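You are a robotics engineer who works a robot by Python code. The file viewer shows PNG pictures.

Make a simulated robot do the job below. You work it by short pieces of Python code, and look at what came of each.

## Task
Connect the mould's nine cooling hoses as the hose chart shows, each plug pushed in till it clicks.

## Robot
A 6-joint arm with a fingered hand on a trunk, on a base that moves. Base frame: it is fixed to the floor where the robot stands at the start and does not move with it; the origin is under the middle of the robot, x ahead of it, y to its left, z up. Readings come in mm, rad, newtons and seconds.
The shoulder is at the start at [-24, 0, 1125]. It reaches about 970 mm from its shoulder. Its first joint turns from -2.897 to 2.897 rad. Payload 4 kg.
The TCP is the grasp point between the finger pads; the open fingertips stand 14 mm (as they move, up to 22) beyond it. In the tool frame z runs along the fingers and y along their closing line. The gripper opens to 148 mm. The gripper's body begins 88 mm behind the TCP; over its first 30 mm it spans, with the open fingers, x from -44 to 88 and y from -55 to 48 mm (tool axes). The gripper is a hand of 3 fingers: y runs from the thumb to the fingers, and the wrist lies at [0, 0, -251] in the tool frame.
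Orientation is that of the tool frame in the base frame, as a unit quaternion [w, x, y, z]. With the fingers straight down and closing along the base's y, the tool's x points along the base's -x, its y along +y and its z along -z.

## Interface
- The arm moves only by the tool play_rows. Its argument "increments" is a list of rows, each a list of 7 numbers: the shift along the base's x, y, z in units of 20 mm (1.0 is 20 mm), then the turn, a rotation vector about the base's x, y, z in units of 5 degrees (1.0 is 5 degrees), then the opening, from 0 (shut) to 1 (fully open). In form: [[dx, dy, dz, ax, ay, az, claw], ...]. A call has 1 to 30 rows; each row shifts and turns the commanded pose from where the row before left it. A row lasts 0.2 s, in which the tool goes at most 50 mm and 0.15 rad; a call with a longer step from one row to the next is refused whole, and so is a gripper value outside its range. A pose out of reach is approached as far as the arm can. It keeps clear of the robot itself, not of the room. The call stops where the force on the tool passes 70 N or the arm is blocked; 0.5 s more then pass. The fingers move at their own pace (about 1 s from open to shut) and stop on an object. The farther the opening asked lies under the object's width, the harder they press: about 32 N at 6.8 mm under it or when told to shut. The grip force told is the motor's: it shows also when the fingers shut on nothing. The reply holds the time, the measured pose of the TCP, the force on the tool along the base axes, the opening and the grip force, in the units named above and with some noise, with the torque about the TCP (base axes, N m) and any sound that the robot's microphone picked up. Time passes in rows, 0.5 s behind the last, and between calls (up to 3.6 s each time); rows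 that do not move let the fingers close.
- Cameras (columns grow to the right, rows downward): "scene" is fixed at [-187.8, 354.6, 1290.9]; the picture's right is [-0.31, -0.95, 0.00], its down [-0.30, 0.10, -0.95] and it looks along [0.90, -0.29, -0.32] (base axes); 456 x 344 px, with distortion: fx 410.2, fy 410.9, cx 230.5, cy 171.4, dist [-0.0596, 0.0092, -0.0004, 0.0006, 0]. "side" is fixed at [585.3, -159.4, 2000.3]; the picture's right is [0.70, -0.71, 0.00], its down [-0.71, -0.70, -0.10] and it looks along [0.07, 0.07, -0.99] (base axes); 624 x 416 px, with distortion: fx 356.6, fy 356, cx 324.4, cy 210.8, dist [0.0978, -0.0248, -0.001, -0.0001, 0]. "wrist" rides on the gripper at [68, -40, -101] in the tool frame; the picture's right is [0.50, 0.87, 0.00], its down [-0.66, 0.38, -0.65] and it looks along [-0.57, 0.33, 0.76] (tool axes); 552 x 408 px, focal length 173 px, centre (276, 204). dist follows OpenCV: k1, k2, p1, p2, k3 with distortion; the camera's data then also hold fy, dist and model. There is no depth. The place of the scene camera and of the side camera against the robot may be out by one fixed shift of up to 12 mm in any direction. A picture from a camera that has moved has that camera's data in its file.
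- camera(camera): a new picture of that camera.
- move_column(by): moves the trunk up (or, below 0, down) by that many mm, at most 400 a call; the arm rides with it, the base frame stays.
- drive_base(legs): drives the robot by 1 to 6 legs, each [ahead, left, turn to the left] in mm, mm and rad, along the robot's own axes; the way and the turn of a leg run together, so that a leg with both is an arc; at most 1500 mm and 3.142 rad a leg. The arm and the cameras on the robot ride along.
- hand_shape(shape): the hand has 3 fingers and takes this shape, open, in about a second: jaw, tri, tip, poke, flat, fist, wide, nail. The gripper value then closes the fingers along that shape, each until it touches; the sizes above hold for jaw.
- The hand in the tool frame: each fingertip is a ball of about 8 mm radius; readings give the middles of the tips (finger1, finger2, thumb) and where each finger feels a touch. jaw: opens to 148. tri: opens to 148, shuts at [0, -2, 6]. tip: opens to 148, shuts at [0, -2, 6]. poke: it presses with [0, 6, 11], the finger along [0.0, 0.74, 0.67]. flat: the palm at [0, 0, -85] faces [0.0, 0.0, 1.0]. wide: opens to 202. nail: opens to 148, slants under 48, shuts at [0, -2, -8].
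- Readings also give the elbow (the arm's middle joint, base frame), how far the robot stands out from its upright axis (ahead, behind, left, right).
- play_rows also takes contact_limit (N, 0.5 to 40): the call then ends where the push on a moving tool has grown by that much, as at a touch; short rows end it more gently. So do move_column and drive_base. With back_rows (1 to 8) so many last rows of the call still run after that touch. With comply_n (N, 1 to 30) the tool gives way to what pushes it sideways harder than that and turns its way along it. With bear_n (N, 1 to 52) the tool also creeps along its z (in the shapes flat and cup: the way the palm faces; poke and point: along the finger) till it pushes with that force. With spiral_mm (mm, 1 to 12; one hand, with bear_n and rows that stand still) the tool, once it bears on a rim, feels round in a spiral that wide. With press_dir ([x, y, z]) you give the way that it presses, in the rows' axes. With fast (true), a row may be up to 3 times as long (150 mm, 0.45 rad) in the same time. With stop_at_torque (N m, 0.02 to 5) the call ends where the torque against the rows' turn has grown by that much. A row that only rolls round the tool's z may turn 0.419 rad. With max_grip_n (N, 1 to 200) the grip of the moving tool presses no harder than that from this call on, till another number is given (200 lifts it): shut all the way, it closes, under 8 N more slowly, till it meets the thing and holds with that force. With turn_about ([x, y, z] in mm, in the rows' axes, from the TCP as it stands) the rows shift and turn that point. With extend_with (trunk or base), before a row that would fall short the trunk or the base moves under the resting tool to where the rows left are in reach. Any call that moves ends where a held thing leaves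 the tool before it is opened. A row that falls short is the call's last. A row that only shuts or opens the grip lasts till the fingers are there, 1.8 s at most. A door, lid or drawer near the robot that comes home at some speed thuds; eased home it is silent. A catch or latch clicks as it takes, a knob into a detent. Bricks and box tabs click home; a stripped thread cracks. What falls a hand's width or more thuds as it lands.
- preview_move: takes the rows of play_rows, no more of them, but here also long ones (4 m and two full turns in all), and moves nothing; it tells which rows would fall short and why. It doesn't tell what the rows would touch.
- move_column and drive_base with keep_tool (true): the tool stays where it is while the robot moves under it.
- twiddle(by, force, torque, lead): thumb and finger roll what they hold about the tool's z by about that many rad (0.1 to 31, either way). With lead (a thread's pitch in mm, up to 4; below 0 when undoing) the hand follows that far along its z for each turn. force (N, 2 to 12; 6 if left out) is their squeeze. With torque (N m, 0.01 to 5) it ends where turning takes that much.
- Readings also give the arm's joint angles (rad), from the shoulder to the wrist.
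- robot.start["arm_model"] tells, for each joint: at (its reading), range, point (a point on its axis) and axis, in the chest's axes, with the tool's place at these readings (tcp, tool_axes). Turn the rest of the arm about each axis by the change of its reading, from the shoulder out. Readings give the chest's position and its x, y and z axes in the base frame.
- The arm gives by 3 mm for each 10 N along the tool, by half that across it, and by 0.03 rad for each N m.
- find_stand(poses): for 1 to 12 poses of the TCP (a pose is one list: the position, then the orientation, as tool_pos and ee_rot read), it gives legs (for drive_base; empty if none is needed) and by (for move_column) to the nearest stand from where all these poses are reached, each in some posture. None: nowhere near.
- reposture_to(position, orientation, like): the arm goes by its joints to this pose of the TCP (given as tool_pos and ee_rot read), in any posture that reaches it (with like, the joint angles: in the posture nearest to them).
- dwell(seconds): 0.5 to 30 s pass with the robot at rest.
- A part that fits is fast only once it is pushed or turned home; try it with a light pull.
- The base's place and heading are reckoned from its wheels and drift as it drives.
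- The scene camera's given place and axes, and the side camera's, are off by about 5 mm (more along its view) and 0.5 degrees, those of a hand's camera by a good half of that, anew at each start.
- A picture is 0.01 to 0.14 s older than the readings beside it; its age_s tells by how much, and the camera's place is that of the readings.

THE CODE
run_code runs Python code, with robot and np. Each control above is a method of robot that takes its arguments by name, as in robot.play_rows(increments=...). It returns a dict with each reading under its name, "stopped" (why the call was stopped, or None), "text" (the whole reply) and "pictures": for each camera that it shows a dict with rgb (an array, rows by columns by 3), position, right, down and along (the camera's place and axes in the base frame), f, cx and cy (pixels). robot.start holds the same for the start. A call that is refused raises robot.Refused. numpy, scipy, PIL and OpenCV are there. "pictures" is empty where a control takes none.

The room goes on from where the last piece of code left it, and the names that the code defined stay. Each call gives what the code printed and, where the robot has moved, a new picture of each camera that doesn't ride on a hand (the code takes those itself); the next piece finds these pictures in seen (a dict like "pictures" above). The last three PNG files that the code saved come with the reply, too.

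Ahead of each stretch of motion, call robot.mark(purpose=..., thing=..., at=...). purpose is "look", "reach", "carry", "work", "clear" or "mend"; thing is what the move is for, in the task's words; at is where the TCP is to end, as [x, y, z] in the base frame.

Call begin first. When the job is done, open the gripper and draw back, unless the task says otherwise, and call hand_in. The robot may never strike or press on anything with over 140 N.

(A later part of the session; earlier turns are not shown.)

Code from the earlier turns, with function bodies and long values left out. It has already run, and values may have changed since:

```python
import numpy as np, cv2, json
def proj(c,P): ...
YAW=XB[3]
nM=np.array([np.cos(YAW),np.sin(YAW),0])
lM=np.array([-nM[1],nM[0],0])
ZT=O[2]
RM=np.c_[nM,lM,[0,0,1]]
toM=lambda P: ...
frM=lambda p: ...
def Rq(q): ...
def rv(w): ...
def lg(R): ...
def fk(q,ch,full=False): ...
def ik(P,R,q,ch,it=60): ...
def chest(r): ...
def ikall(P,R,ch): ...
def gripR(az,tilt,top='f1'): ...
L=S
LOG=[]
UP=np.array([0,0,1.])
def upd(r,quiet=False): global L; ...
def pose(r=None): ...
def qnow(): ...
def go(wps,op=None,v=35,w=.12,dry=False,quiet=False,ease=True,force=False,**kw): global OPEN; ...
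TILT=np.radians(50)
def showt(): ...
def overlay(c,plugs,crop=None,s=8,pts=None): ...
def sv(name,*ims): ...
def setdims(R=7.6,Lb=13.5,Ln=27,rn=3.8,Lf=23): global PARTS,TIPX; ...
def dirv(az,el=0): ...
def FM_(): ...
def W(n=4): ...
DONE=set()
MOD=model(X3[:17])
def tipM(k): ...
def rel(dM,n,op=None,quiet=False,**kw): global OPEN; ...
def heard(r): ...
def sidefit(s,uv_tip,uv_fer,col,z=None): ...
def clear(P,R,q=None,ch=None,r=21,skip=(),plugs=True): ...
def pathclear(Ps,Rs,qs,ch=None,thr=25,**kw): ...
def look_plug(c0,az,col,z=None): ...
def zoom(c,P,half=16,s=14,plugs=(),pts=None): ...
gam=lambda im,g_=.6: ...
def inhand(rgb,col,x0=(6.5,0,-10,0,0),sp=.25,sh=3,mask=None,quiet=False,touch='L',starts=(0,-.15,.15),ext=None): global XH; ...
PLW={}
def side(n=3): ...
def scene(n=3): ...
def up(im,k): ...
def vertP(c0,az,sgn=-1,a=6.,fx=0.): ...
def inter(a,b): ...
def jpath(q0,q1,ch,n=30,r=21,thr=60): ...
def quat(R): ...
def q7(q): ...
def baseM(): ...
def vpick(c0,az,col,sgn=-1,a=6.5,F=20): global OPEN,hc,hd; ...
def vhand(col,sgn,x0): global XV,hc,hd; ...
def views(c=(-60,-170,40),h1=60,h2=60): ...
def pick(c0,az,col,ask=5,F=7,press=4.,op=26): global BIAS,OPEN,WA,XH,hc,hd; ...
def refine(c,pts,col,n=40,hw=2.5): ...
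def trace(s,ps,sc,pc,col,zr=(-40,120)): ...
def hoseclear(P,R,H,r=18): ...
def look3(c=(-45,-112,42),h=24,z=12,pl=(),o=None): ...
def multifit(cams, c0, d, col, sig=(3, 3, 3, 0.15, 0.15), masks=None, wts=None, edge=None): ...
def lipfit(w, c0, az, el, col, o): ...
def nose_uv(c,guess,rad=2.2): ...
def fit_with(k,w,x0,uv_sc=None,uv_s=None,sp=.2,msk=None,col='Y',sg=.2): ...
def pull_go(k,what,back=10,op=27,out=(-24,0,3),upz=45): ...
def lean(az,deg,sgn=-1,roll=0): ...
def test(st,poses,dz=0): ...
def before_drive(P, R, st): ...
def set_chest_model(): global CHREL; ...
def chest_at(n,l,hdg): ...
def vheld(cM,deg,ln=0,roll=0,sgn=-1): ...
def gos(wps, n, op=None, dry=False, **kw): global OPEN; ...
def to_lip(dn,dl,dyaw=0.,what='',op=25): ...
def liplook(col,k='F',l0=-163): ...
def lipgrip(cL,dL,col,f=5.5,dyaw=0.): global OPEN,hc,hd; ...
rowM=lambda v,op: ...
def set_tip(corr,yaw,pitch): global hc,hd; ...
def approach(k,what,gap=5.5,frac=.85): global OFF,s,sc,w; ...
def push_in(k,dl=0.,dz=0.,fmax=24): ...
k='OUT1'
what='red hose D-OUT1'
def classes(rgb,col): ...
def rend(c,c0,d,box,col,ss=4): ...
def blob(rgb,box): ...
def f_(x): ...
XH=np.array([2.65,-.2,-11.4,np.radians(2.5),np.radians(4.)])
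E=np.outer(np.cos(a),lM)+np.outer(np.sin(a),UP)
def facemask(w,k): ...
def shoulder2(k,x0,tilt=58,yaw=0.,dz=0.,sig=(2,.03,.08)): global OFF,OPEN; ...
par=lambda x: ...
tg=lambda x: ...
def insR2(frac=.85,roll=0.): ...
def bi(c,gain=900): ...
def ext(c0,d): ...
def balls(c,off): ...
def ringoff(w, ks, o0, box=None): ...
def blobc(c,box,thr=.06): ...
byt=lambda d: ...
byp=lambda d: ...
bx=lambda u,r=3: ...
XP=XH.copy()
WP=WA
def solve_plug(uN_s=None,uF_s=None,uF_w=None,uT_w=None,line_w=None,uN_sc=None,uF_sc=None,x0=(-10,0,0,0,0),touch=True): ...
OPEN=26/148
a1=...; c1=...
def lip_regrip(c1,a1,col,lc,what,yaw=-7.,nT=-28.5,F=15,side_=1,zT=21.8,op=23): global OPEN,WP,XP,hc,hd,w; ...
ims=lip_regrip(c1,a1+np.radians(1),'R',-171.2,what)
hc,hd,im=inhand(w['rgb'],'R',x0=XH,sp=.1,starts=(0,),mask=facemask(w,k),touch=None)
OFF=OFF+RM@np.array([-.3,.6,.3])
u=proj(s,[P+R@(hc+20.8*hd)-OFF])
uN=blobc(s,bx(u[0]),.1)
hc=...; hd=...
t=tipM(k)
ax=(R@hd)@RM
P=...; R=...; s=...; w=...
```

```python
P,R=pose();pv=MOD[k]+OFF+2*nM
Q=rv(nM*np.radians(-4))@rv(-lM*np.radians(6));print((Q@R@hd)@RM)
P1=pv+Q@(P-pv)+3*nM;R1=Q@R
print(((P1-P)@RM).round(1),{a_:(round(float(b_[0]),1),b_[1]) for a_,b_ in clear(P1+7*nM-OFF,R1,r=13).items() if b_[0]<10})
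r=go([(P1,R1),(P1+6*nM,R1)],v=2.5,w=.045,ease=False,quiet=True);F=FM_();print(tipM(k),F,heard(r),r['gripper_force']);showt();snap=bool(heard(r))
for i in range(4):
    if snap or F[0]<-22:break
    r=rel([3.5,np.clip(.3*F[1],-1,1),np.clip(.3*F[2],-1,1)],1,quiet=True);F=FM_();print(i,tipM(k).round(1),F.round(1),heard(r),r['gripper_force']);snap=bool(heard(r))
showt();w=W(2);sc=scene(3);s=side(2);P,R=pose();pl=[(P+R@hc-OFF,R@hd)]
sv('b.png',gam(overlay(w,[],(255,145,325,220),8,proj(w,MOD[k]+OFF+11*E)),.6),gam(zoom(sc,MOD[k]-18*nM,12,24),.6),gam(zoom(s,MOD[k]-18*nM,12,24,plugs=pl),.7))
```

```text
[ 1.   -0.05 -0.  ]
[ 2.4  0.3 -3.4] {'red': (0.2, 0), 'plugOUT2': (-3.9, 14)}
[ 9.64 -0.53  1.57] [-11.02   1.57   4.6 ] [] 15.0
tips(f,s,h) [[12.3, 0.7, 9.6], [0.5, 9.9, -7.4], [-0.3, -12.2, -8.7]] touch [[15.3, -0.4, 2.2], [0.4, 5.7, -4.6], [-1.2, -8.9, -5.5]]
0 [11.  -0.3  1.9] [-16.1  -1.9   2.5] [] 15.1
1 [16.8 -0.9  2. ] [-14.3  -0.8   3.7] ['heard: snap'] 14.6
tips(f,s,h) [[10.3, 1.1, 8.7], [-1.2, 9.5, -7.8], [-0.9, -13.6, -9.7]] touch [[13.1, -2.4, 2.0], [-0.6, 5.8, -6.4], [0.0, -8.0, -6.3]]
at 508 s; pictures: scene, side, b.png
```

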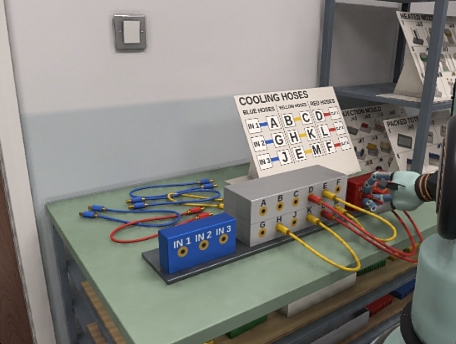

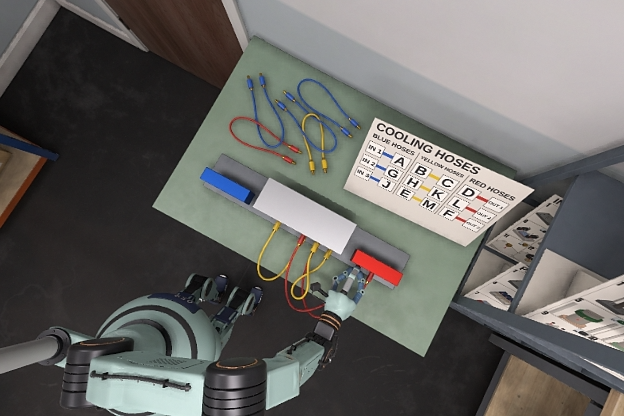

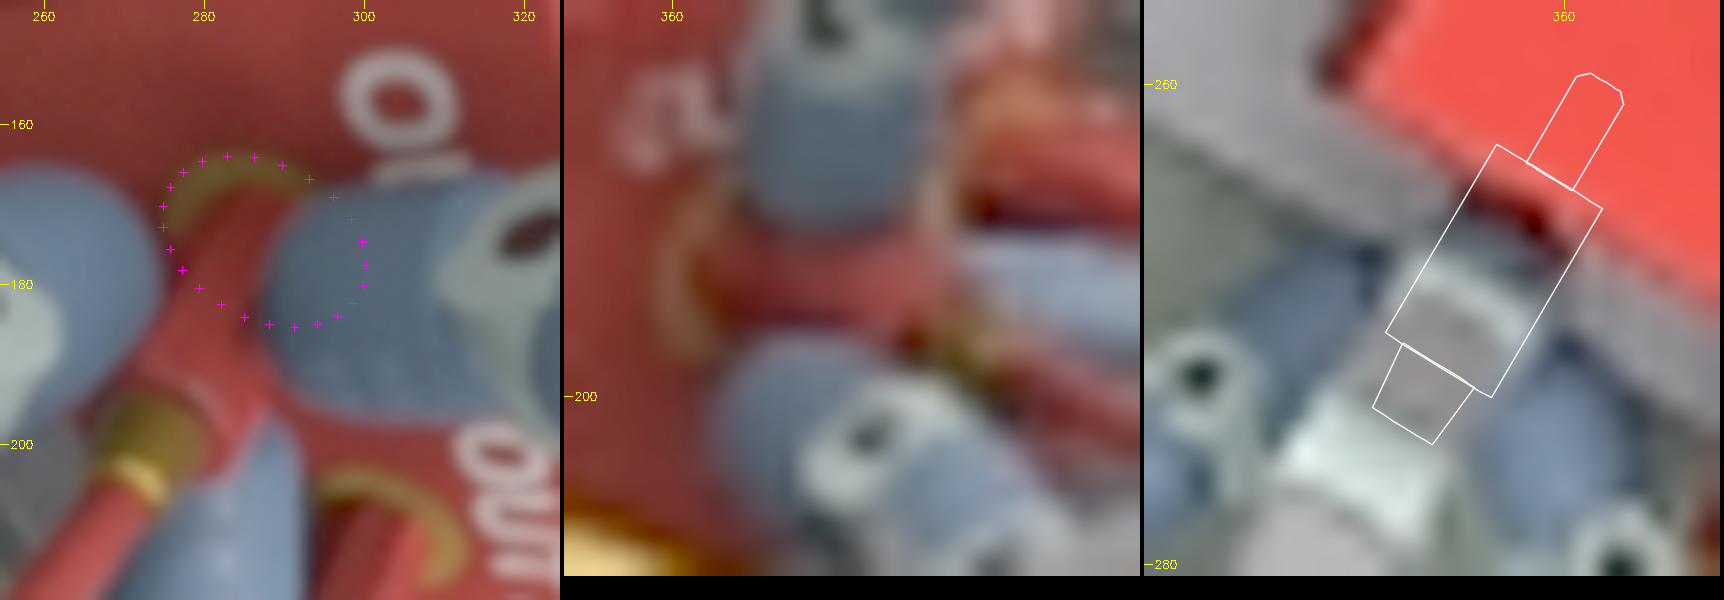

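```python
DONE.add('OUT1')
im=pull_go('OUT1',what,11,op=26,upz=55)
print(toM(pose()[0]),FM_(),qnow());showt()
sc,s,w=views((-60,-170,40),60,70);sv('c.png',im)
```

```text
pull [-23.   -1.4   3. ] [ 6.1 -0.6  1.7] []
[ -60.96 -210.85  106.73] [ 0.29 -0.09  0.5 ] [ 1.32  0.81  2.   -1.26 -1.07  1.22]
tips(f,s,h) [[18.4, 0.2, 12.6], [-2.8, 18.3, -11.1], [-2.0, -18.5, -11.9]] touch []
at 512 s; pictures: scene, side, a.png, b.png, c.png
```

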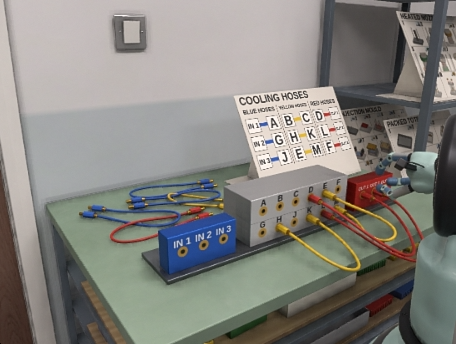

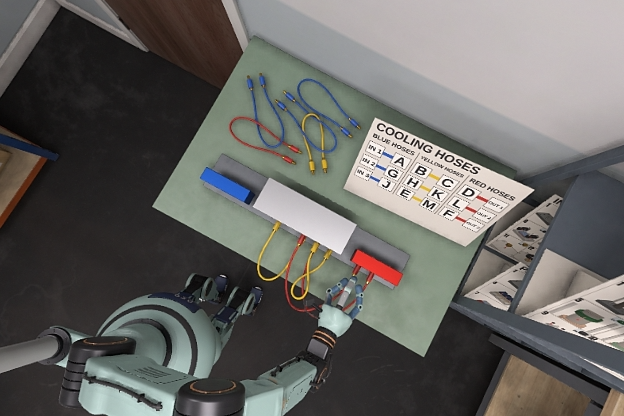

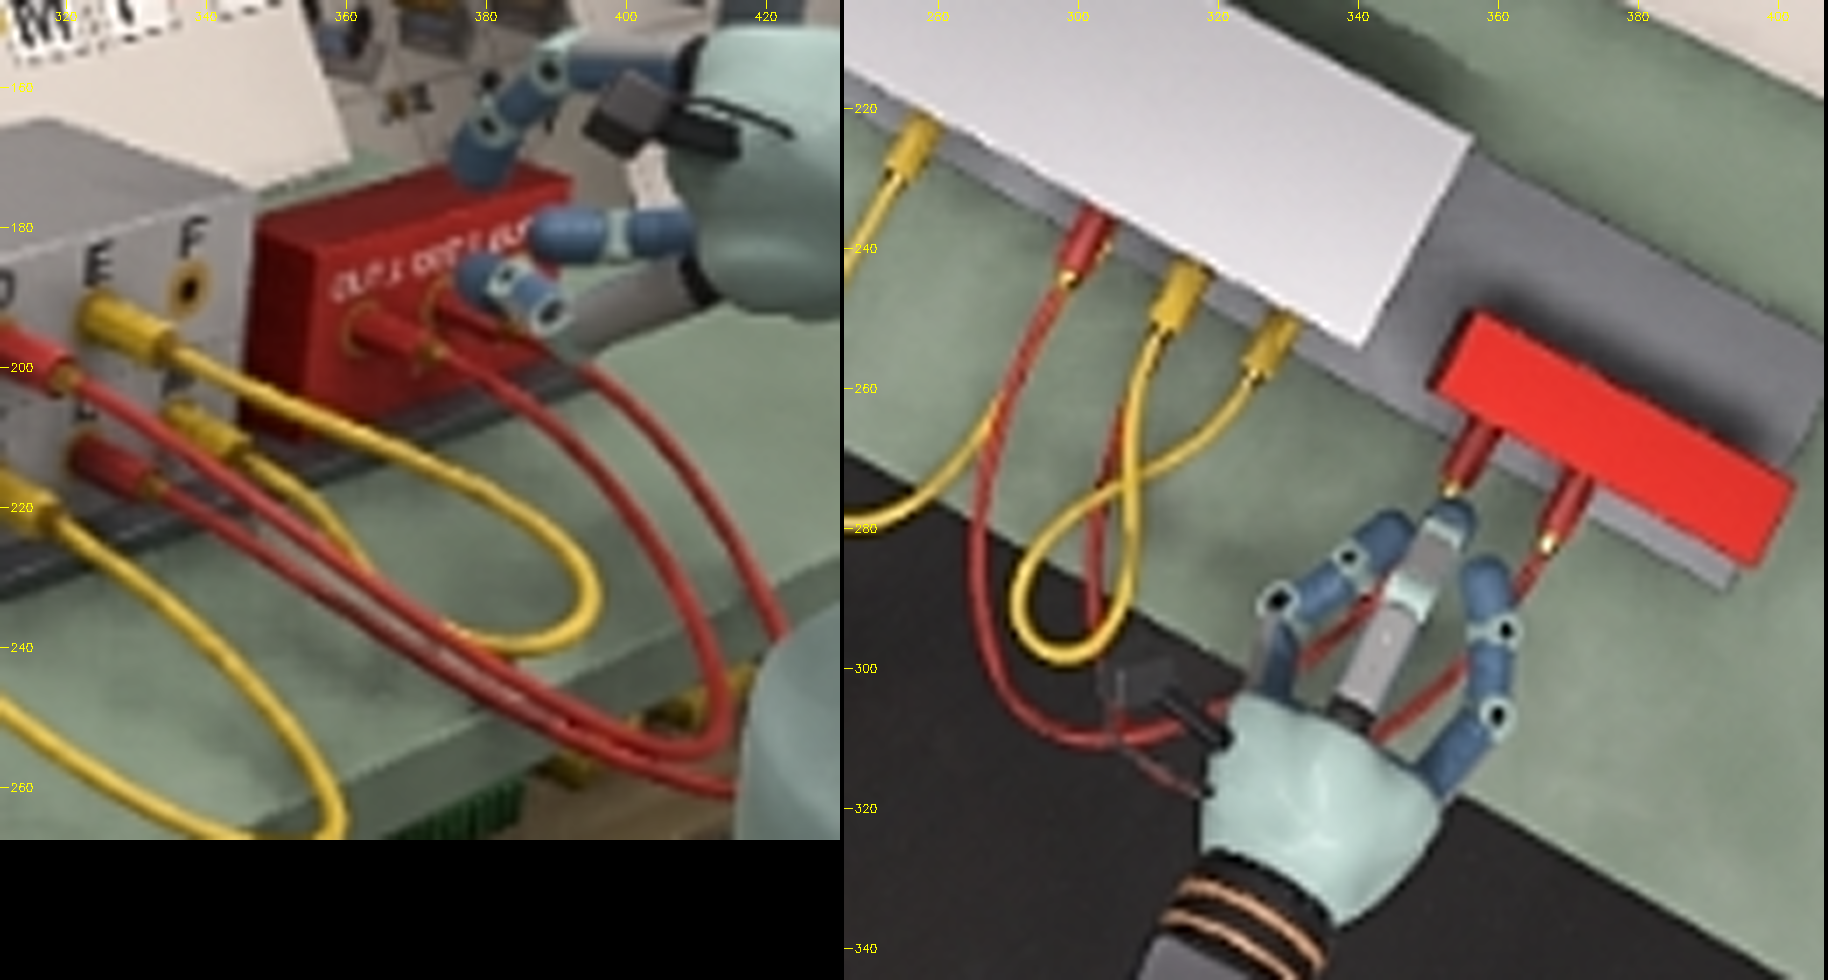

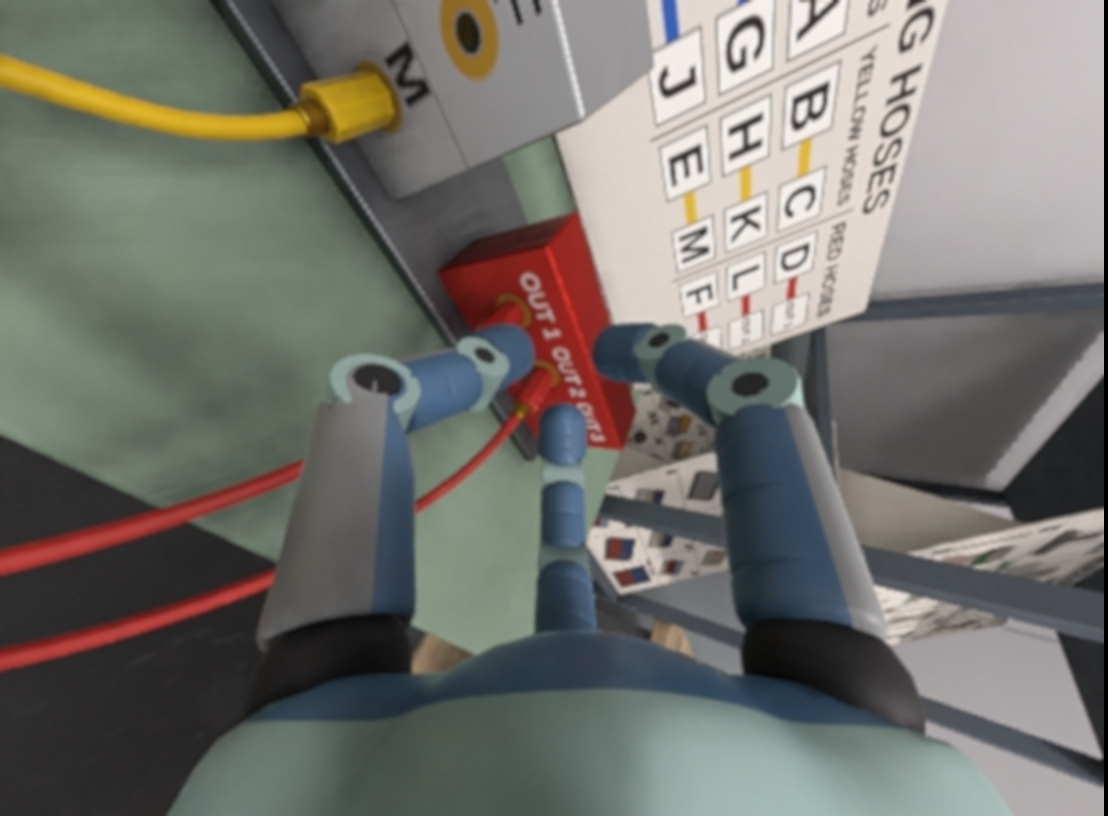

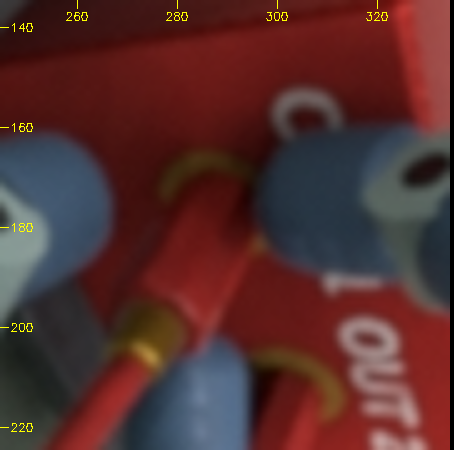

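```python
for l in LOG:
    if 300<l['time']<378:
        P_=np.array(l['tool_pos']);R_=Rq(l['ee_rot']);print(round(l['time'],1),toM(P_).round(0),'z',(R_[:,2]@RM).round(2),'x',(R_[:,0]@RM).round(2),l['grip_width'],np.round(l['robot x, y, heading'],2))
s=side(8)
sv('a.png',gam(zoom(s,frM([0,-335,20]),16,22,pts=proj(s,[frM(p) for p in([-14.5,-342,7.5],[1.5,-332,82],[38,-332,82],[1.5,-181,82],[105,-342,7.5],[-14.5,-300,7.5])])),.8))
sv('b.png',gam(zoom(s,frM([260,240,5]),75,7),.8))
```

```text
301.4 [-28. -69.  87.] z [ 0.87 -0.1  -0.48] x [0.44 0.58 0.68] 12.6 [75.7   1.7   0.37]
302.4 [-21. -68.  86.] z [ 0.87 -0.1  -0.48] x [0.44 0.58 0.68] 13.0 [75.8   1.7   0.37]
303.5 [-22. -69.  86.] z [ 0.88 -0.09 -0.47] x [0.43 0.58 0.69] 11.1 [75.9   1.7   0.37]
305.6 [-24. -68.  85.] z [ 0.88 -0.09 -0.47] x [0.43 0.58 0.69] 28.8 [75.7   1.7   0.37]
307.2 [-56. -69. 131.] z [ 0.87 -0.09 -0.48] x [0.44 0.58 0.69] 27.3 [75.8   1.7   0.37]
308.3 [-58. -68. 169.] z [ 0.88 -0.09 -0.47] x [0.43 0.58 0.69] 27.3 [75.6   1.6   0.37]
312.8 [208. 375. 100.] z [-0. -0. -1.] x [-0.96  0.29  0.  ] 35.3 [75.7   1.7   0.37]
318.5 [251. 385. 100.] z [ 0. -0. -1.] x [-0.99  0.17 -0.  ] 35.3 [159.8  -50.8    0.49]
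319.8 [272. 375.  61.] z [ 0.  0. -1.] x [-0.99  0.14  0.  ] 35.3 [159.8  -50.8    0.49]
321.0 [265. 373.  22.] z [-0.  0. -1.] x [-0.99  0.13  0.  ] 35.3 [159.8  -50.8    0.49]
322.2 [263. 374.  14.] z [-0.  0. -1.] x [-0.99  0.13  0.  ] 35.4 [159.8  -50.8    0.49]
323.5 [263. 374.  14.] z [-0.  0. -1.] x [-0.99  0.13  0.  ] 19.9 [159.8  -50.8    0.49]
327.4 [214. 289. 327.] z [ 0.18 -0.   -0.98] x [-0.95 -0.28 -0.17] 19.8 [159.8  -50.8    0.49]
332.6 [141. 184. 574.] z [ 0.37 -0.   -0.93] x [-0.89 -0.27 -0.36] 19.4 [159.8  -50.8    0.49]
339.7 [  77. -174.  576.] z [ 0.37 -0.   -0.93] x [-0.89 -0.27 -0.36] 19.4 [159.8  -50.8    0.49]
344.8 [  20. -173.  334.] z [ 0.24 -0.04 -0.97] x [-0.96 -0.11 -0.24] 18.7 [159.8  -50.8    0.49]
348.0 [ -68. -200.  122.] z [ 0. -0. -1.] x [-0.97 -0.25 -0.  ] 18.6 [159.8  -50.8    0.49]
349.5 [ -86. -225.   87.] z [-0.01  0.   -1.  ] x [-0.97 -0.25  0.01] 18.6 [159.8  -50.8    0.49]
352.9 [ -71. -196.   25.] z [ 0.03 -0.01 -1.  ] x [-0.98 -0.19 -0.03] 17.8 [159.8  -50.8    0.49]
354.4 [ -71. -196.   15.] z [ 0.03 -0.01 -1.  ] x [-0.98 -0.19 -0.03] 17.6 [159.8  -50.8    0.49]
355.7 [ -71. -195.   15.] z [ 0.03 -0.01 -1.  ] x [-0.98 -0.19 -0.03] 31.6 [159.8  -50.8    0.49]
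357.5 [ -75. -195.   89.] z [ 0.04 -0.01 -1.  ] x [-0.98 -0.19 -0.03] 29.4 [159.8  -50.8    0.49]
360.7 [ -72. -195.   88.] z [ 0.04 -0.01 -1.  ] x [-0.98 -0.19 -0.03] 29.4 [59.   15.    0.47]
365.5 [ -92. -157.   53.] z [ 0.77  0.01 -0.64] x [0.55 0.5  0.67] 25.6 [58.9  15.1   0.47]
367.0 [ -58. -158.   28.] z [ 0.76 -0.11 -0.64] x [0.62 0.42 0.66] 25.6 [58.9  15.    0.47]
368.4 [ -55. -161.   20.] z [ 0.76 -0.11 -0.64] x [0.62 0.42 0.67] 26.0 [58.9  15.    0.47]
369.7 [ -55. -160.   19.] z [ 0.76 -0.11 -0.64] x [0.62 0.42 0.67] 15.6 [58.9  15.    0.47]
371.7 [ -25. -159.   29.] z [ 0.76 -0.13 -0.64] x [0.64 0.39 0.67] 14.6 [58.9  15.    0.47]
373.9 [ -27. -161.   29.] z [ 0.76 -0.12 -0.64] x [0.63 0.39 0.67] 26.0 [58.9  15.    0.47]
375.3 [ -29. -160.   21.] z [ 0.77 -0.1  -0.63] x [0.6  0.43 0.67] 26.1 [58.9  15.    0.47]
376.6 [ -29. -159.   20.] z [ 0.77 -0.1  -0.63] x [0.6  0.43 0.67] 14.4 [58.9  15.    0.47]
at 512 s; pictures: a.png, b.png
```

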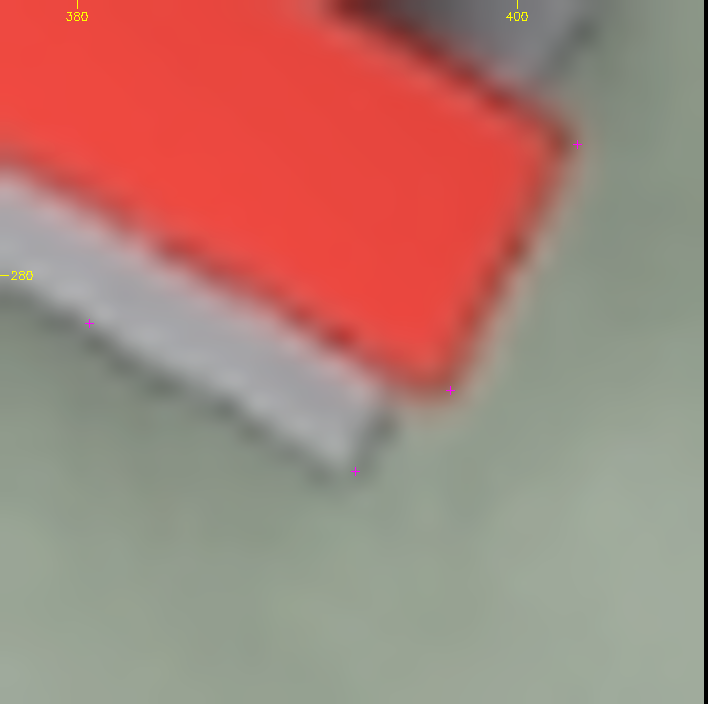

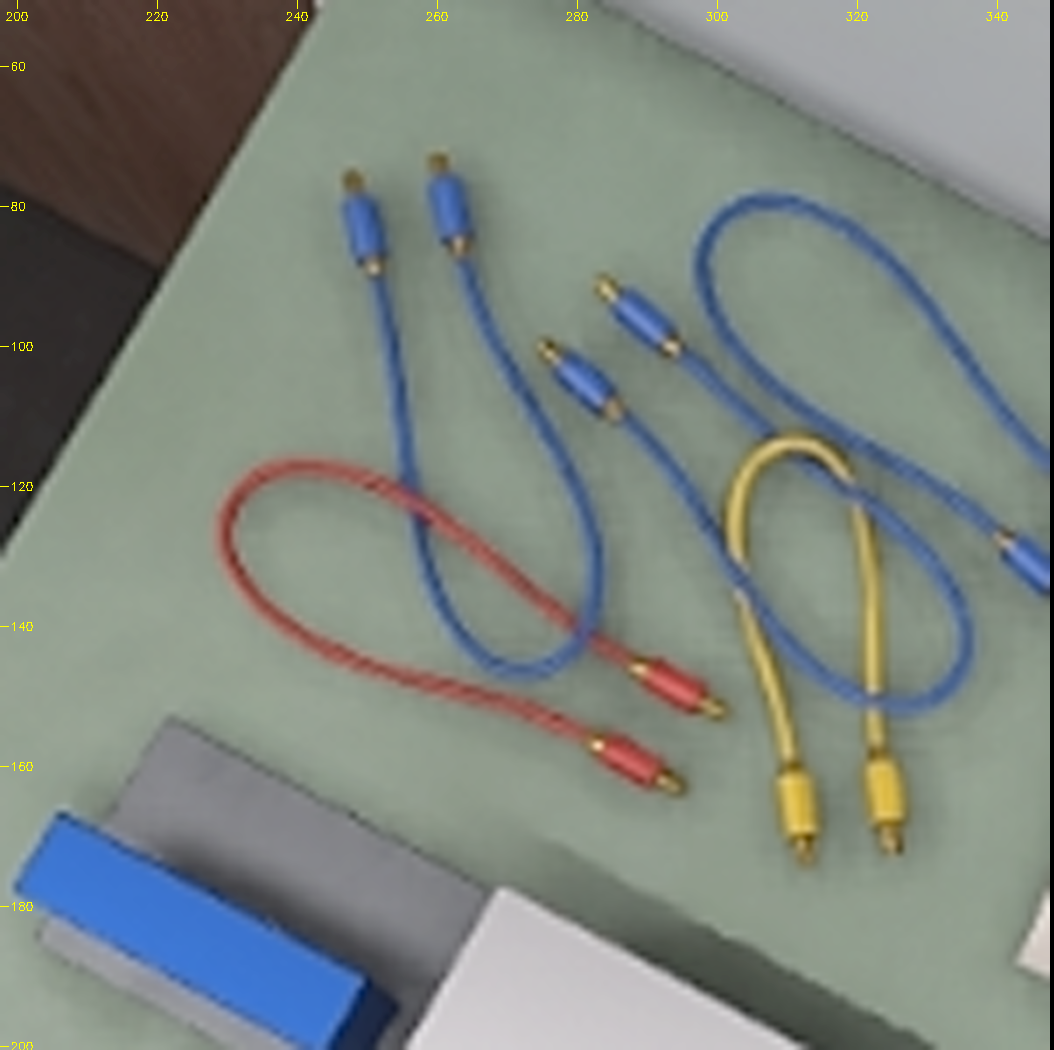

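```python
hd_save=(hc.copy(),hd.copy())
hc=np.array([-1.,-5,7]);hd=np.array([-np.cos(.28),np.sin(-.28)*1,0.])
print(XV)
hc=np.array([0.,-5,8.]);hd=np.array([-np.cos(XV[3]),np.sin(XV[3]),0])
rb=PLW['Rb1']
poses=[vertP(rb[0],rb[1],-1),vheld([205,260,300],-45,10),vheld([190,260,490],0,22),vheld([130,150,574],0,22),vheld([70,-60,576],0,22),vheld([55,-173,570],0,22),vheld([20,-173,334],0,14),vheld([-60,-325,8],-15,0)]
tl=[(frM([-26,-329,22]),gripR(YAW+np.radians(-15),np.radians(52))),(frM([-40,-301,52]),gripR(YAW,np.radians(62))),(frM([-55,-160,19]),gripR(YAW+np.radians(25),TILT)),(frM([-40,-113,88]),gripR(YAW+np.radians(-5),np.radians(62)))]
for st in[(-456,206,10),(-420,140,10),(-400,120,10),(-410,100,10)]:test(st,poses);test(st,tl)
```

```text
[-7.61 -4.99  8.63 -0.31  0.05]
(-456, 206, 10) 0 [(664, 0.99), (694, 0.59), (703, 0.54), (712, 0.32), (720, 0.21), (755, None), (628, 0.31), (664, 0.43)]
(-456, 206, 10) 0 [(558, 0.97), (562, 0.99), (520, 0.81), (376, 0.3)]
(-420, 140, 10) 0 [(626, 1.1), (673, 0.65), (683, 0.6), (686, 0.44), (677, 0.42), (705, 0.3), (566, 0.34), (590, 0.43)]
(-420, 140, 10) 0 [(485, 0.68), (490, 0.7), (447, 0.54), (304, 0.08)]
(-400, 120, 10) 0 [(607, 1.14), (660, 0.68), (672, 0.63), (674, 0.47), (660, 0.45), (685, 0.36), (542, 0.33), (562, 0.41)]
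(-400, 120, 10) 0 [(459, 0.59), (465, 0.61), (422, 0.45), (278, -0.0)]
(-410, 100, 10) 0 [(618, 1.12), (675, 0.63), (684, 0.59), (681, 0.45), (661, 0.46), (683, 0.38), (538, 0.38), (553, 0.45)]
(-410, 100, 10) 0 [(447, 0.54), (451, 0.56), (409, 0.41), (269, -0.03)]
at 512 s; pictures: none, as the robot has not moved
```

```python
hcV,hdV=hc.copy(),hd.copy()
poses=[vheld([205,260,300],-45,12),vheld([190,260,490],0,28),vheld([130,150,582],0,30),vheld([70,-60,582],0,30),vheld([48,-115,575],0,30),vheld([42,-173,520],0,28),vheld([20,-173,334],0,14)]
test(tuple(baseM()),poses)
s=side(6);c0,az=sidefit(s,proj(s,[rb[0]+27*dirv(rb[1])])[0],proj(s,[rb[0]-18*dirv(rb[1])])[0],'R')
ch=chest(L);P,R=pose()
for z0,z1 in((107,100),(150,100),(170,100),(170,70),(200,80)):
    Pa=frM([-66,-211,z0]);qa,_=ik(Pa,R,qnow(),ch)
    P1,R1=vertP(c0,az,-1);P1[2]=ZT+z1;q1=[q for q in ikall(P1,R1,ch) if q[4]>0][0];print(z0,z1,q1.round(2))
    jpath(qa,q1,ch,r=26)
    print([toM(fk(qa+(q1-qa)*t,ch)[0]).round().tolist() for t in np.linspace(0,1,9)])
```

```text
(np.float64(-456.17632606693377), np.float64(206.40391381109404), np.float64(9.714568522407102)) 0 [(689, 0.63), (676, 0.76), (684, 0.6), (694, 0.49), (699, 0.45), (695, 0.36), (628, 0.31)]
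side fit M [188.55 145.6    7.6 ] dir -90.2 err 0.06
107 100 [ 0.26  0.93  1.06  0.02  1.09 -0.1 ]
dev 168 sink 32 clear {'mould': (-13.1, 'sph35', 'row13'), 'red': (-11.7, 'sph27', 'row10'), 'plate': (27.3, 'sph23', 'row10'), 'table': (34.8, 'sph23', 'row10'), 'chart': (7.5, 'sph3', 'row22'), 'plugOUT1': (-2.2, 'sph23', 'row4'), 'plugOUT2': (-4.1, 'sph21', 'row6')}
[[-66.0, -211.0, 107.0], [-16.0, -248.0, 84.0], [32.0, -267.0, 73.0], [79.0, -263.0, 69.0], [121.0, -232.0, 68.0], [157.0, -173.0, 68.0], [184.0, -87.0, 71.0], [198.0, 21.0, 80.0], [195.0, 146.0, 100.0]]
150 100 [ 0.26  0.93  1.06  0.02  1.09 -0.1 ]
dev 173 sink 13 clear {'mould': (-6.5, 'sph27', 'row18'), 'red': (-7.3, 'sph23', 'row9'), 'chart': (14.0, 'sph3', 'row22'), 'plugOUT1': (36.7, 'sph23', 'row5'), 'plugOUT2': (26.5, 'sph23', 'row7')}
[[-66.0, -211.0, 150.0], [-14.0, -251.0, 128.0], [35.0, -272.0, 115.0], [82.0, -268.0, 108.0], [124.0, -237.0, 101.0], [159.0, -178.0, 93.0], [186.0, -91.0, 88.0], [199.0, 20.0, 88.0], [195.0, 146.0, 100.0]]
170 100 [ 0.26  0.93  1.06  0.02  1.09 -0.1 ]
dev 176 sink 8 clear {'mould': (-2.5, 'sph26', 'row18'), 'red': (11.6, 'sph23', 'row10'), 'chart': (16.9, 'sph3', 'row22'), 'plugOUT1': (55.5, 'sph23', 'row6'), 'plugOUT2': (46.0, 'sph23', 'row7')}
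[[-66.0, -211.0, 170.0], [-14.0, -252.0, 149.0], [37.0, -274.0, 136.0], [83.0, -271.0, 126.0], [125.0, -240.0, 116.0], [161.0, -180.0, 105.0], [187.0, -92.0, 96.0], [200.0, 19.0, 92.0], [195.0, 146.0, 100.0]]
170 70 [ 0.26  0.97  1.07  0.02  1.04 -0.1 ]
dev 176 sink 4 clear {'mould': (-6.2, 'sph27', 'row18'), 'red': (4.1, 'sph23', 'row10'), 'plate': (57.2, 'sph23', 'row18'), 'table': (50.3, 'sph21', 'row24'), 'chart': (6.6, 'sph3', 'row22'), 'plugOUT1': (49.4, 'sph25', 'row9'), 'plugOUT2': (40.7, 'sph23', 'row8')}
[[-66.0, -211.0, 170.0], [-13.0, -251.0, 146.0], [37.0, -271.0, 130.0], [84.0, -267.0, 116.0], [126.0, -235.0, 102.0], [161.0, -176.0, 87.0], [187.0, -90.0, 74.0], [199.0, 20.0, 66.0], [195.0, 146.0, 70.0]]
200 80 [ 0.26  0.95  1.07  0.02  1.05 -0.1 ]
dev 181 sink 1 clear {'mould': (1.4, 'sph26', 'row18'), 'red': (34.4, 'sph23', 'row10'), 'chart': (12.8, 'sph0', 'row23')}
[[-66.0, -211.0, 200.0], [-12.0, -253.0, 179.0], [40.0, -275.0, 163.0], [87.0, -272.0, 148.0], [129.0, -241.0, 131.0], [164.0, -181.0, 112.0], [189.0, -94.0, 93.0], [201.0, 18.0, 81.0], [195.0, 146.0, 80.0]]
at 512 s; pictures: none, as the robot has not moved
```

```python
for pm,yw,tl,z1 in(((-30,0,190),-15,58,80),((-20,60,190),-15,55,80),((-40,-60,190),-15,58,90),((0,100,180),-12,50,70)):
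    Pa=frM(pm);Ra_=gripR(YAW+np.radians(yw),np.radians(tl))
    wp=[(P+RM@np.array([-4,15,40]),R),(Pa,Ra_)]
    Ps,Rs,qs=go(wp,dry=True,v=45,w=.14);pathclear(Ps,Rs,qs,r=22,thr=30);qa=qs[-1]
    P1,R1=vertP(c0,az,-1);P1[2]=ZT+z1;q1=[q for q in ikall(P1,R1,ch) if q[4]>0][0]
    jpath(qa,q1,ch,r=26,thr=50)
    print([toM(fk(qa+(q1-qa)*t,ch)[0]).round().tolist() for t in np.linspace(0,1,7)]);print()
```

```text
rows 8 ikerr 0.0002 margin -0.02 maxstep 0.18 minJ6 0.81 qend [ 0.75  0.27  2.59 -0.42 -0.81  1.21]
clear {}
dev 102 sink 1 clear {'mould': (-11.0, 'sph26', 'row16'), 'plugD': (40.7, 'sph23', 'row7'), 'plugE': (49.1, 'sph13', 'row7')}
[[-30.0, 0.0, 190.0], [27.0, -26.0, 155.0], [79.0, -31.0, 127.0], [125.0, -15.0, 105.0], [161.0, 22.0, 89.0], [185.0, 77.0, 80.0], [195.0, 146.0, 80.0]]

rows 9 ikerr 0.0002 margin -0.05 maxstep 0.21 minJ6 0.71 qend [ 0.53  0.2   2.62 -0.16 -0.71  1.14]
clear {}
dev 59 sink 0 clear {'mould': (-10.6, 'sph25', 'row16')}
[[-20.0, 60.0, 190.0], [40.0, 49.0, 159.0], [91.0, 48.0, 132.0], [134.0, 59.0, 110.0], [166.0, 80.0, 94.0], [186.0, 110.0, 84.0], [195.0, 146.0, 80.0]]

rows 6 ikerr 0.0002 margin 0.07 maxstep 0.18 minJ6 0.80 qend [ 0.94  0.32  2.5  -0.66 -0.8   1.31]
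clear {}
dev 125 sink 2 clear {'mould': (-10.7, 'sph25', 'row15'), 'plugD': (45.9, 'sph26', 'row9'), 'plugE': (30.1, 'sph23', 'row7')}
[[-40.0, -60.0, 190.0], [13.0, -95.0, 158.0], [66.0, -103.0, 132.0], [115.0, -81.0, 112.0], [156.0, -29.0, 97.0], [184.0, 49.0, 89.0], [195.0, 146.0, 90.0]]

rows 10 ikerr 0.0002 margin 0.01 maxstep 0.21 minJ6 0.55 qend [ 0.4   0.2   2.55 -0.07 -0.55  1.11]
clear {}
dev 32 sink 0 clear {'mould': (-10.3, 'sph24', 'row14')}
[[-0.0, 100.0, 180.0], [55.0, 94.0, 153.0], [102.0, 94.0, 129.0], [140.0, 100.0, 108.0], [168.0, 111.0, 91.0], [187.0, 127.0, 78.0], [195.0, 146.0, 70.0]]
at 512 s; pictures: none, as the robot has not moved
```

```python
Pa=frM([-36,-70,205]);Ra_=gripR(YAW+np.radians(-15),np.radians(55));wp=[(P+RM@np.array([-2,22,42]),R),(Pa,Ra_)]
Ps,Rs,qs=go(wp,dry=True,v=45,w=.14);pathclear(Ps,Rs,qs,r=26,thr=30)
P1,R1=vertP(c0,az,-1);P1[2]=ZT+140;q1=[q for q in ikall(P1,R1,ch) if q[4]>0][0];b=jpath(qs[-1],q1,ch,r=26,thr=60)
what='red hose F-OUT3'
if min(v[0] for v in b.values())>20:
    robot.mark(purpose='reach',thing=what,at=list(map(float,vertP(c0,az,-1)[0])))
    r=go(wp,op=35/148,v=45,w=.14,quiet=True,max_grip_n=200)
    r=upd(robot.reposture_to(position=list(map(float,P1)),orientation=list(map(float,quat(R1))),like=q7(q1)),True);print(r['stopped'],qnow(),toM(pose()[0]),FM_())
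    P2=vertP(c0,az,-1)[0]+45*UP;r=go([(P2,R1)],v=30,quiet=True)
    c1,a1,im,w=look_plug(c0,az,'R');sv('a.png',gam(im,.75));sv('b.png',up(w['rgb'],2))
    print({a_:(round(float(b_[0]),1),b_[1]) for a_,b_ in clear(*vertP(c1,a1,-1),r=28).items() if b_[0]<25})
```

```text
rows 6 ikerr 0.0002 margin 0.12 maxstep 0.15 minJ6 0.67 qend [ 0.95  0.26  2.44 -0.78 -0.67  1.44]
clear {}
dev 127 sink 3 clear {'mould': (14.8, 'sph23', 'row16')}
at 512 s; pictures: none, as the robot has not moved
```

```python
P1[2]=ZT+160;q1=[q for q in ikall(P1,R1,ch) if q[4]>0][0];b=jpath(qs[-1],q1,ch,r=26,thr=60)
if min(v[0] for v in b.values())>20:
    robot.mark(purpose='reach',thing=what,at=list(map(float,vertP(c0,az,-1)[0])))
    r=go(wp,op=35/148,v=45,w=.14,quiet=True,max_grip_n=200)
    r=upd(robot.reposture_to(position=list(map(float,P1)),orientation=list(map(float,quat(R1))),like=q7(q1)),True);print(r['stopped'],qnow(),toM(pose()[0]),FM_())
    P2=vertP(c0,az,-1)[0]+45*UP;r=go([(P2,R1)],v=30,quiet=True)
    c1,a1,im,w=look_plug(c0,az,'R');sv('a.png',gam(im,.75));sv('b.png',up(w['rgb'],2))
    print({a_:(round(float(b_[0]),1),b_[1]) for a_,b_ in clear(*vertP(c1,a1,-1),r=28).items() if b_[0]<25})
```

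```text
dev 128 sink 7 clear {'mould': (24.0, 'sph21', 'row15')}
None [ 0.26  0.85  1.02  0.02  1.19 -0.1 ] [195.29 146.88 159.53] [-0.51  0.05  0.8 ]
wrist fit M [185.59 144.85   7.6 ] dir -90.0 moved [-3.  -0.7  0. ] err 0.028 dP [ 0.9  -2.24  2.04]
{'table': (3.6, 1)}
at 518 s; pictures: scene, side, a.png, b.png
```

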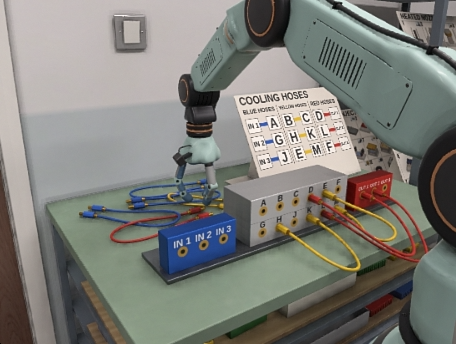

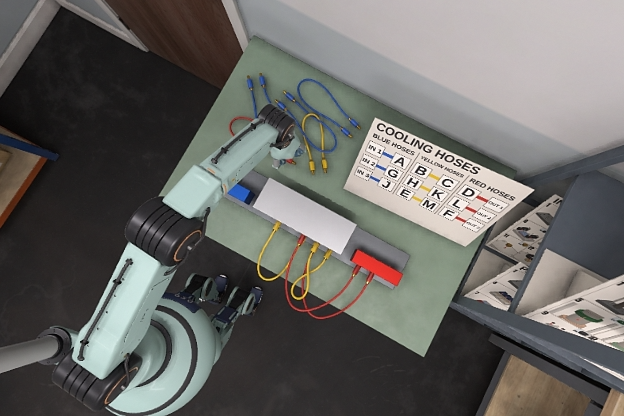

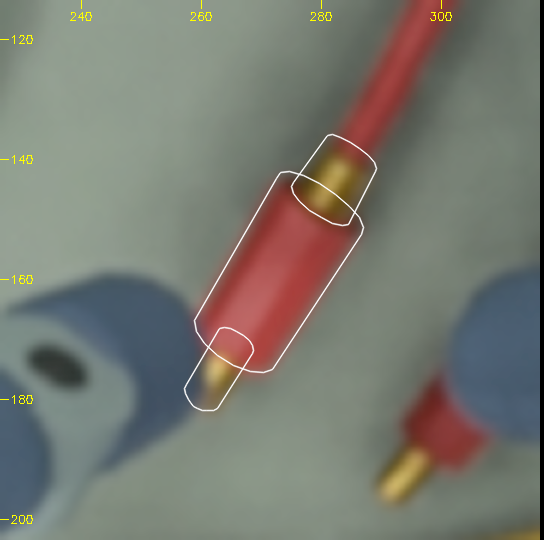

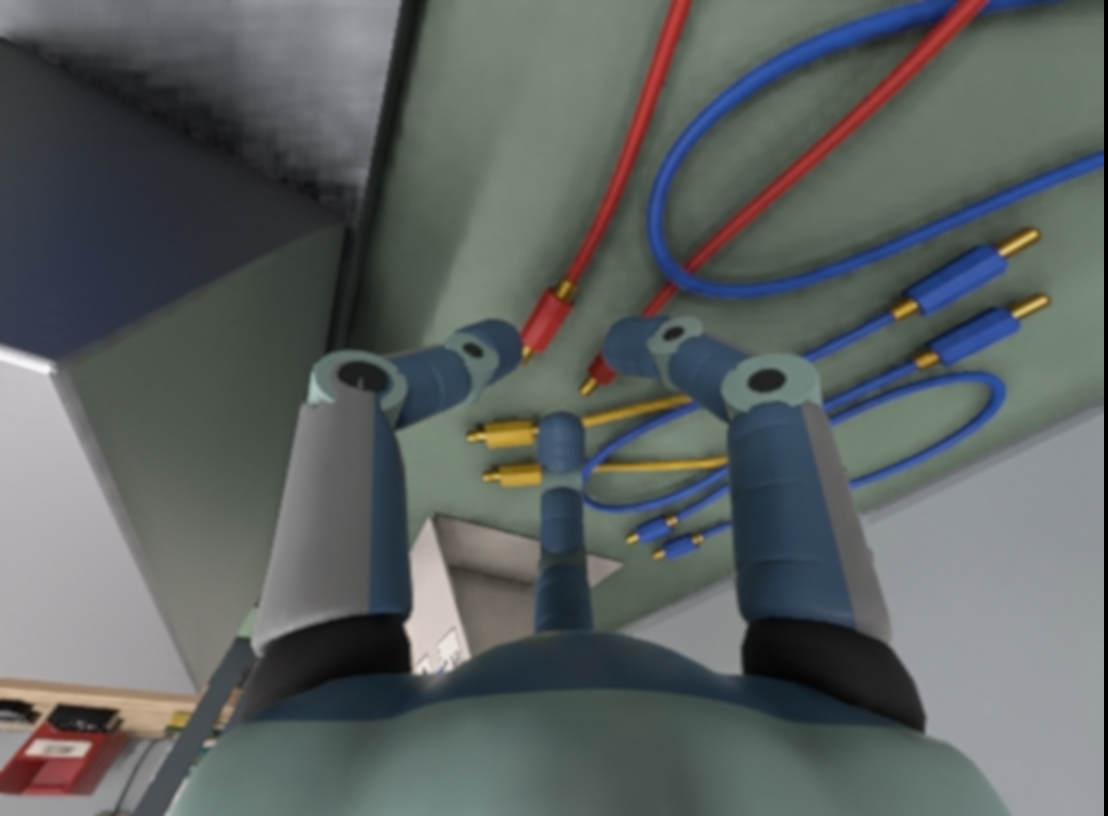

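```python
im,w=vpick(c1,a1,'R',-1);sv('a.png',im)
```

```text
STOPPED stopped in row 4: the force on the tool changed by as much as was asked; the commanded pose now lies on the row's line, as far along as the tool got
down [ 2.4 -1.4  1.3] [0.2 0.1 0.5] [[21.2, 12.0, 6.1], [-21.9, 13.2, 6.4], [-0.3, -25.3, 5.9]] [[21.2, 10.8, 15.2], None, None]
grip 20.4 20.6 [-0.1  0.1  0.5] [[5.1, 7.7, 1.1], [-6.2, 7.7, 1.2], [-0.1, -17.0, 4.9]] [[3.4, 4.6, 3.8], [-2.7, 4.9, 2.9], [-0.4, -12.8, 6.3]]
in hand [-2.74 -5.07  8.81] [-2.51  4.59] e 0.030
at 523 s; pictures: scene, side, a.png
```

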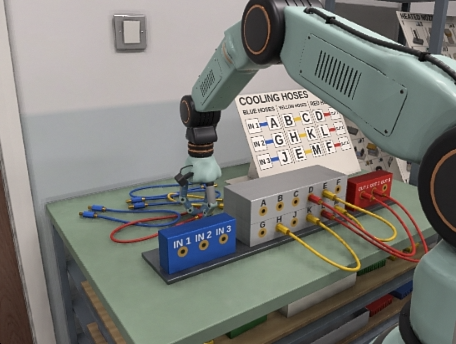

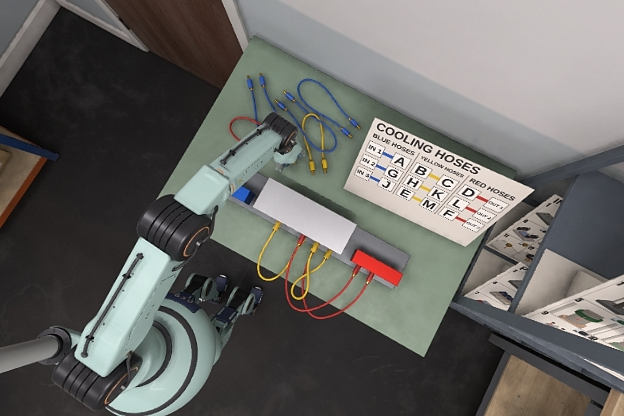

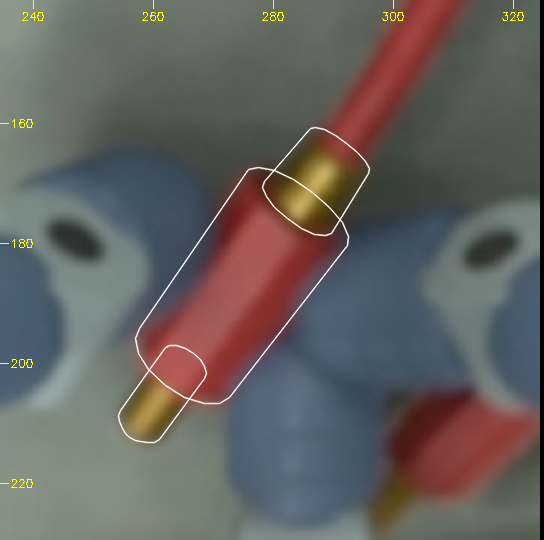

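```python
robot.mark(purpose='carry',thing=what,at=list(map(float,vheld([-60,-325,8],-15,0)[0])))
P,R=pose()
wp=[(P+RM@np.array([0,6,40]),R),vheld([195,240,210],-55,12),vheld([190,320,410],-15,26)]
r=gos(wp,22);print(r['stopped'],FM_(),r['gripper_force'],r['grip_width'])
im,w=vhand('R',-1,XV);sc=scene(3);s=side(3)
sv('a.png',im,up(sc['rgb'][20:270,40:290],3));sv('b.png',gam(zoom(s,frM([260,240,5]),75,6),.8))
```

```text
rows 22 ikerr 0.0001 margin 0.86 maxstep 0.09 minJ6 0.95 qend [-0.11  0.43  1.1  -0.26  1.15 -1.02]
clear {'table': (4.6, 'sph11', 'row0')}
None [-0.04  0.22  0.3 ] 20.2 20.5
in hand [-5.15 -3.47 12.95] [-1.88  7.  ] e 0.072
at 528 s; pictures: scene, side, a.png, b.png
```

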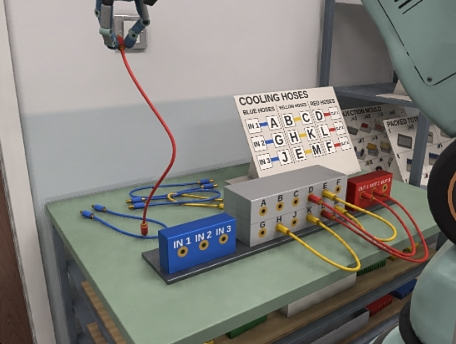

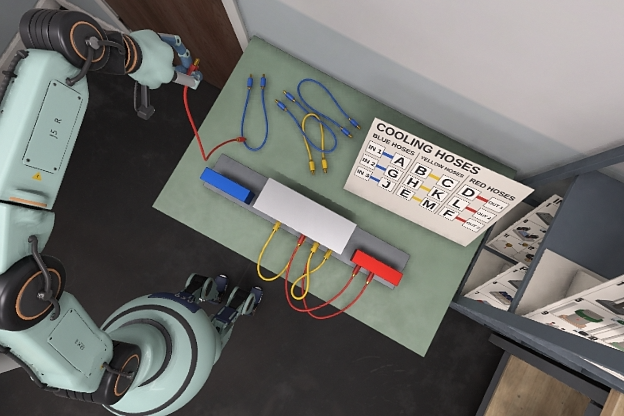

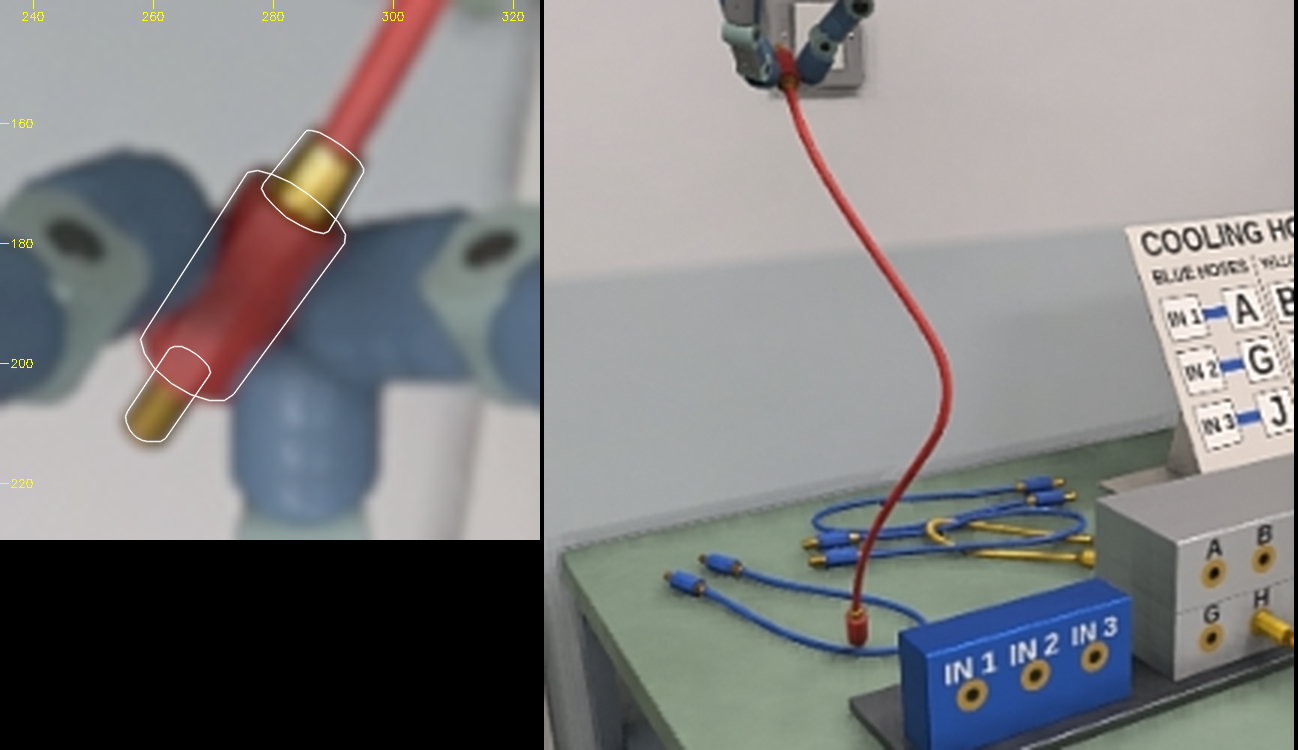

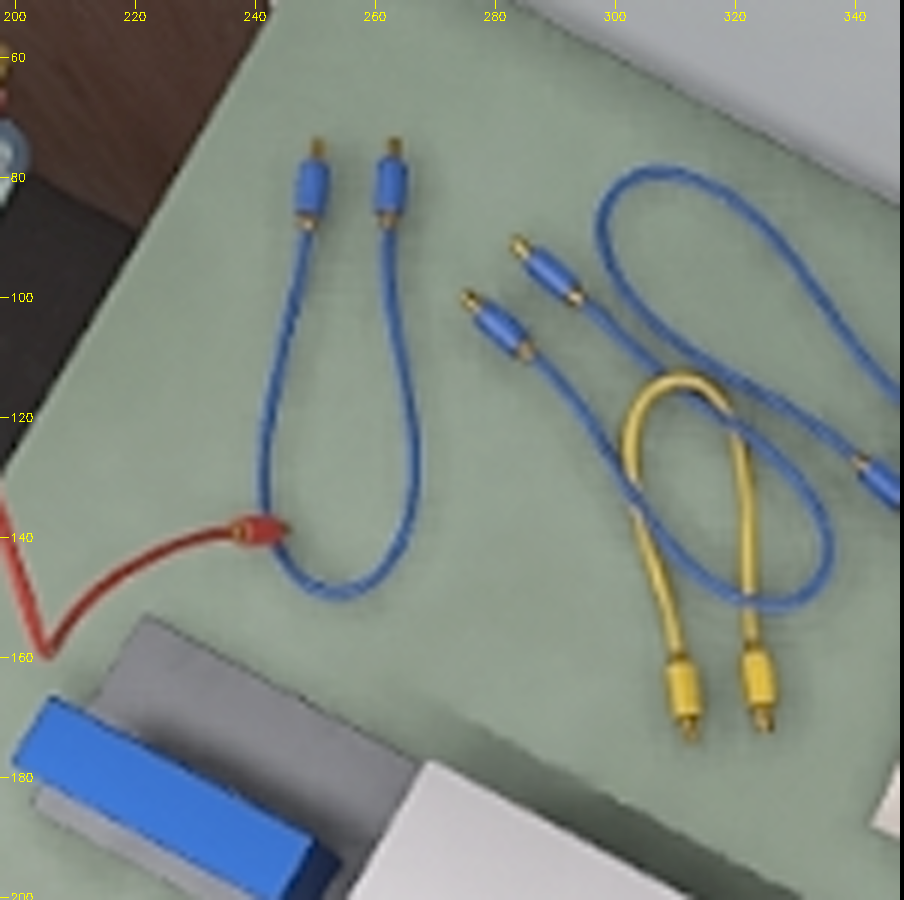

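```python
hc,hd=np.array([-3.,-4.7,9.]),hd
wp=[vheld([185,295,500],-5,30),vheld([150,220,580],0,30),vheld([95,40,588],0,30)]
r=gos(wp,26);print(r['stopped'],FM_(),r['gripper_force'],r['grip_width'])
im,w=vhand('R',-1,XV);sc=scene(3);s=side(3);hc=np.array([-3.,-4.7,9.])
sv('a.png',im,up(sc['rgb'][0:260,140:380],3));sv('b.png',gam(zoom(s,frM([20,40,250]),75,6),.8))
```

```text
rows 26 ikerr 0.0001 margin 0.57 maxstep 0.07 minJ6 1.14 qend [ 0.57  0.23  0.93  0.23  1.44 -1.97]
clear {}
None [-0.09 -0.29 -0.6 ] 20.6 20.3
in hand [-4.42 -3.8  12.07] [-1.84  9.03] e 0.069
at 534 s; pictures: scene, side, a.png, b.png
```

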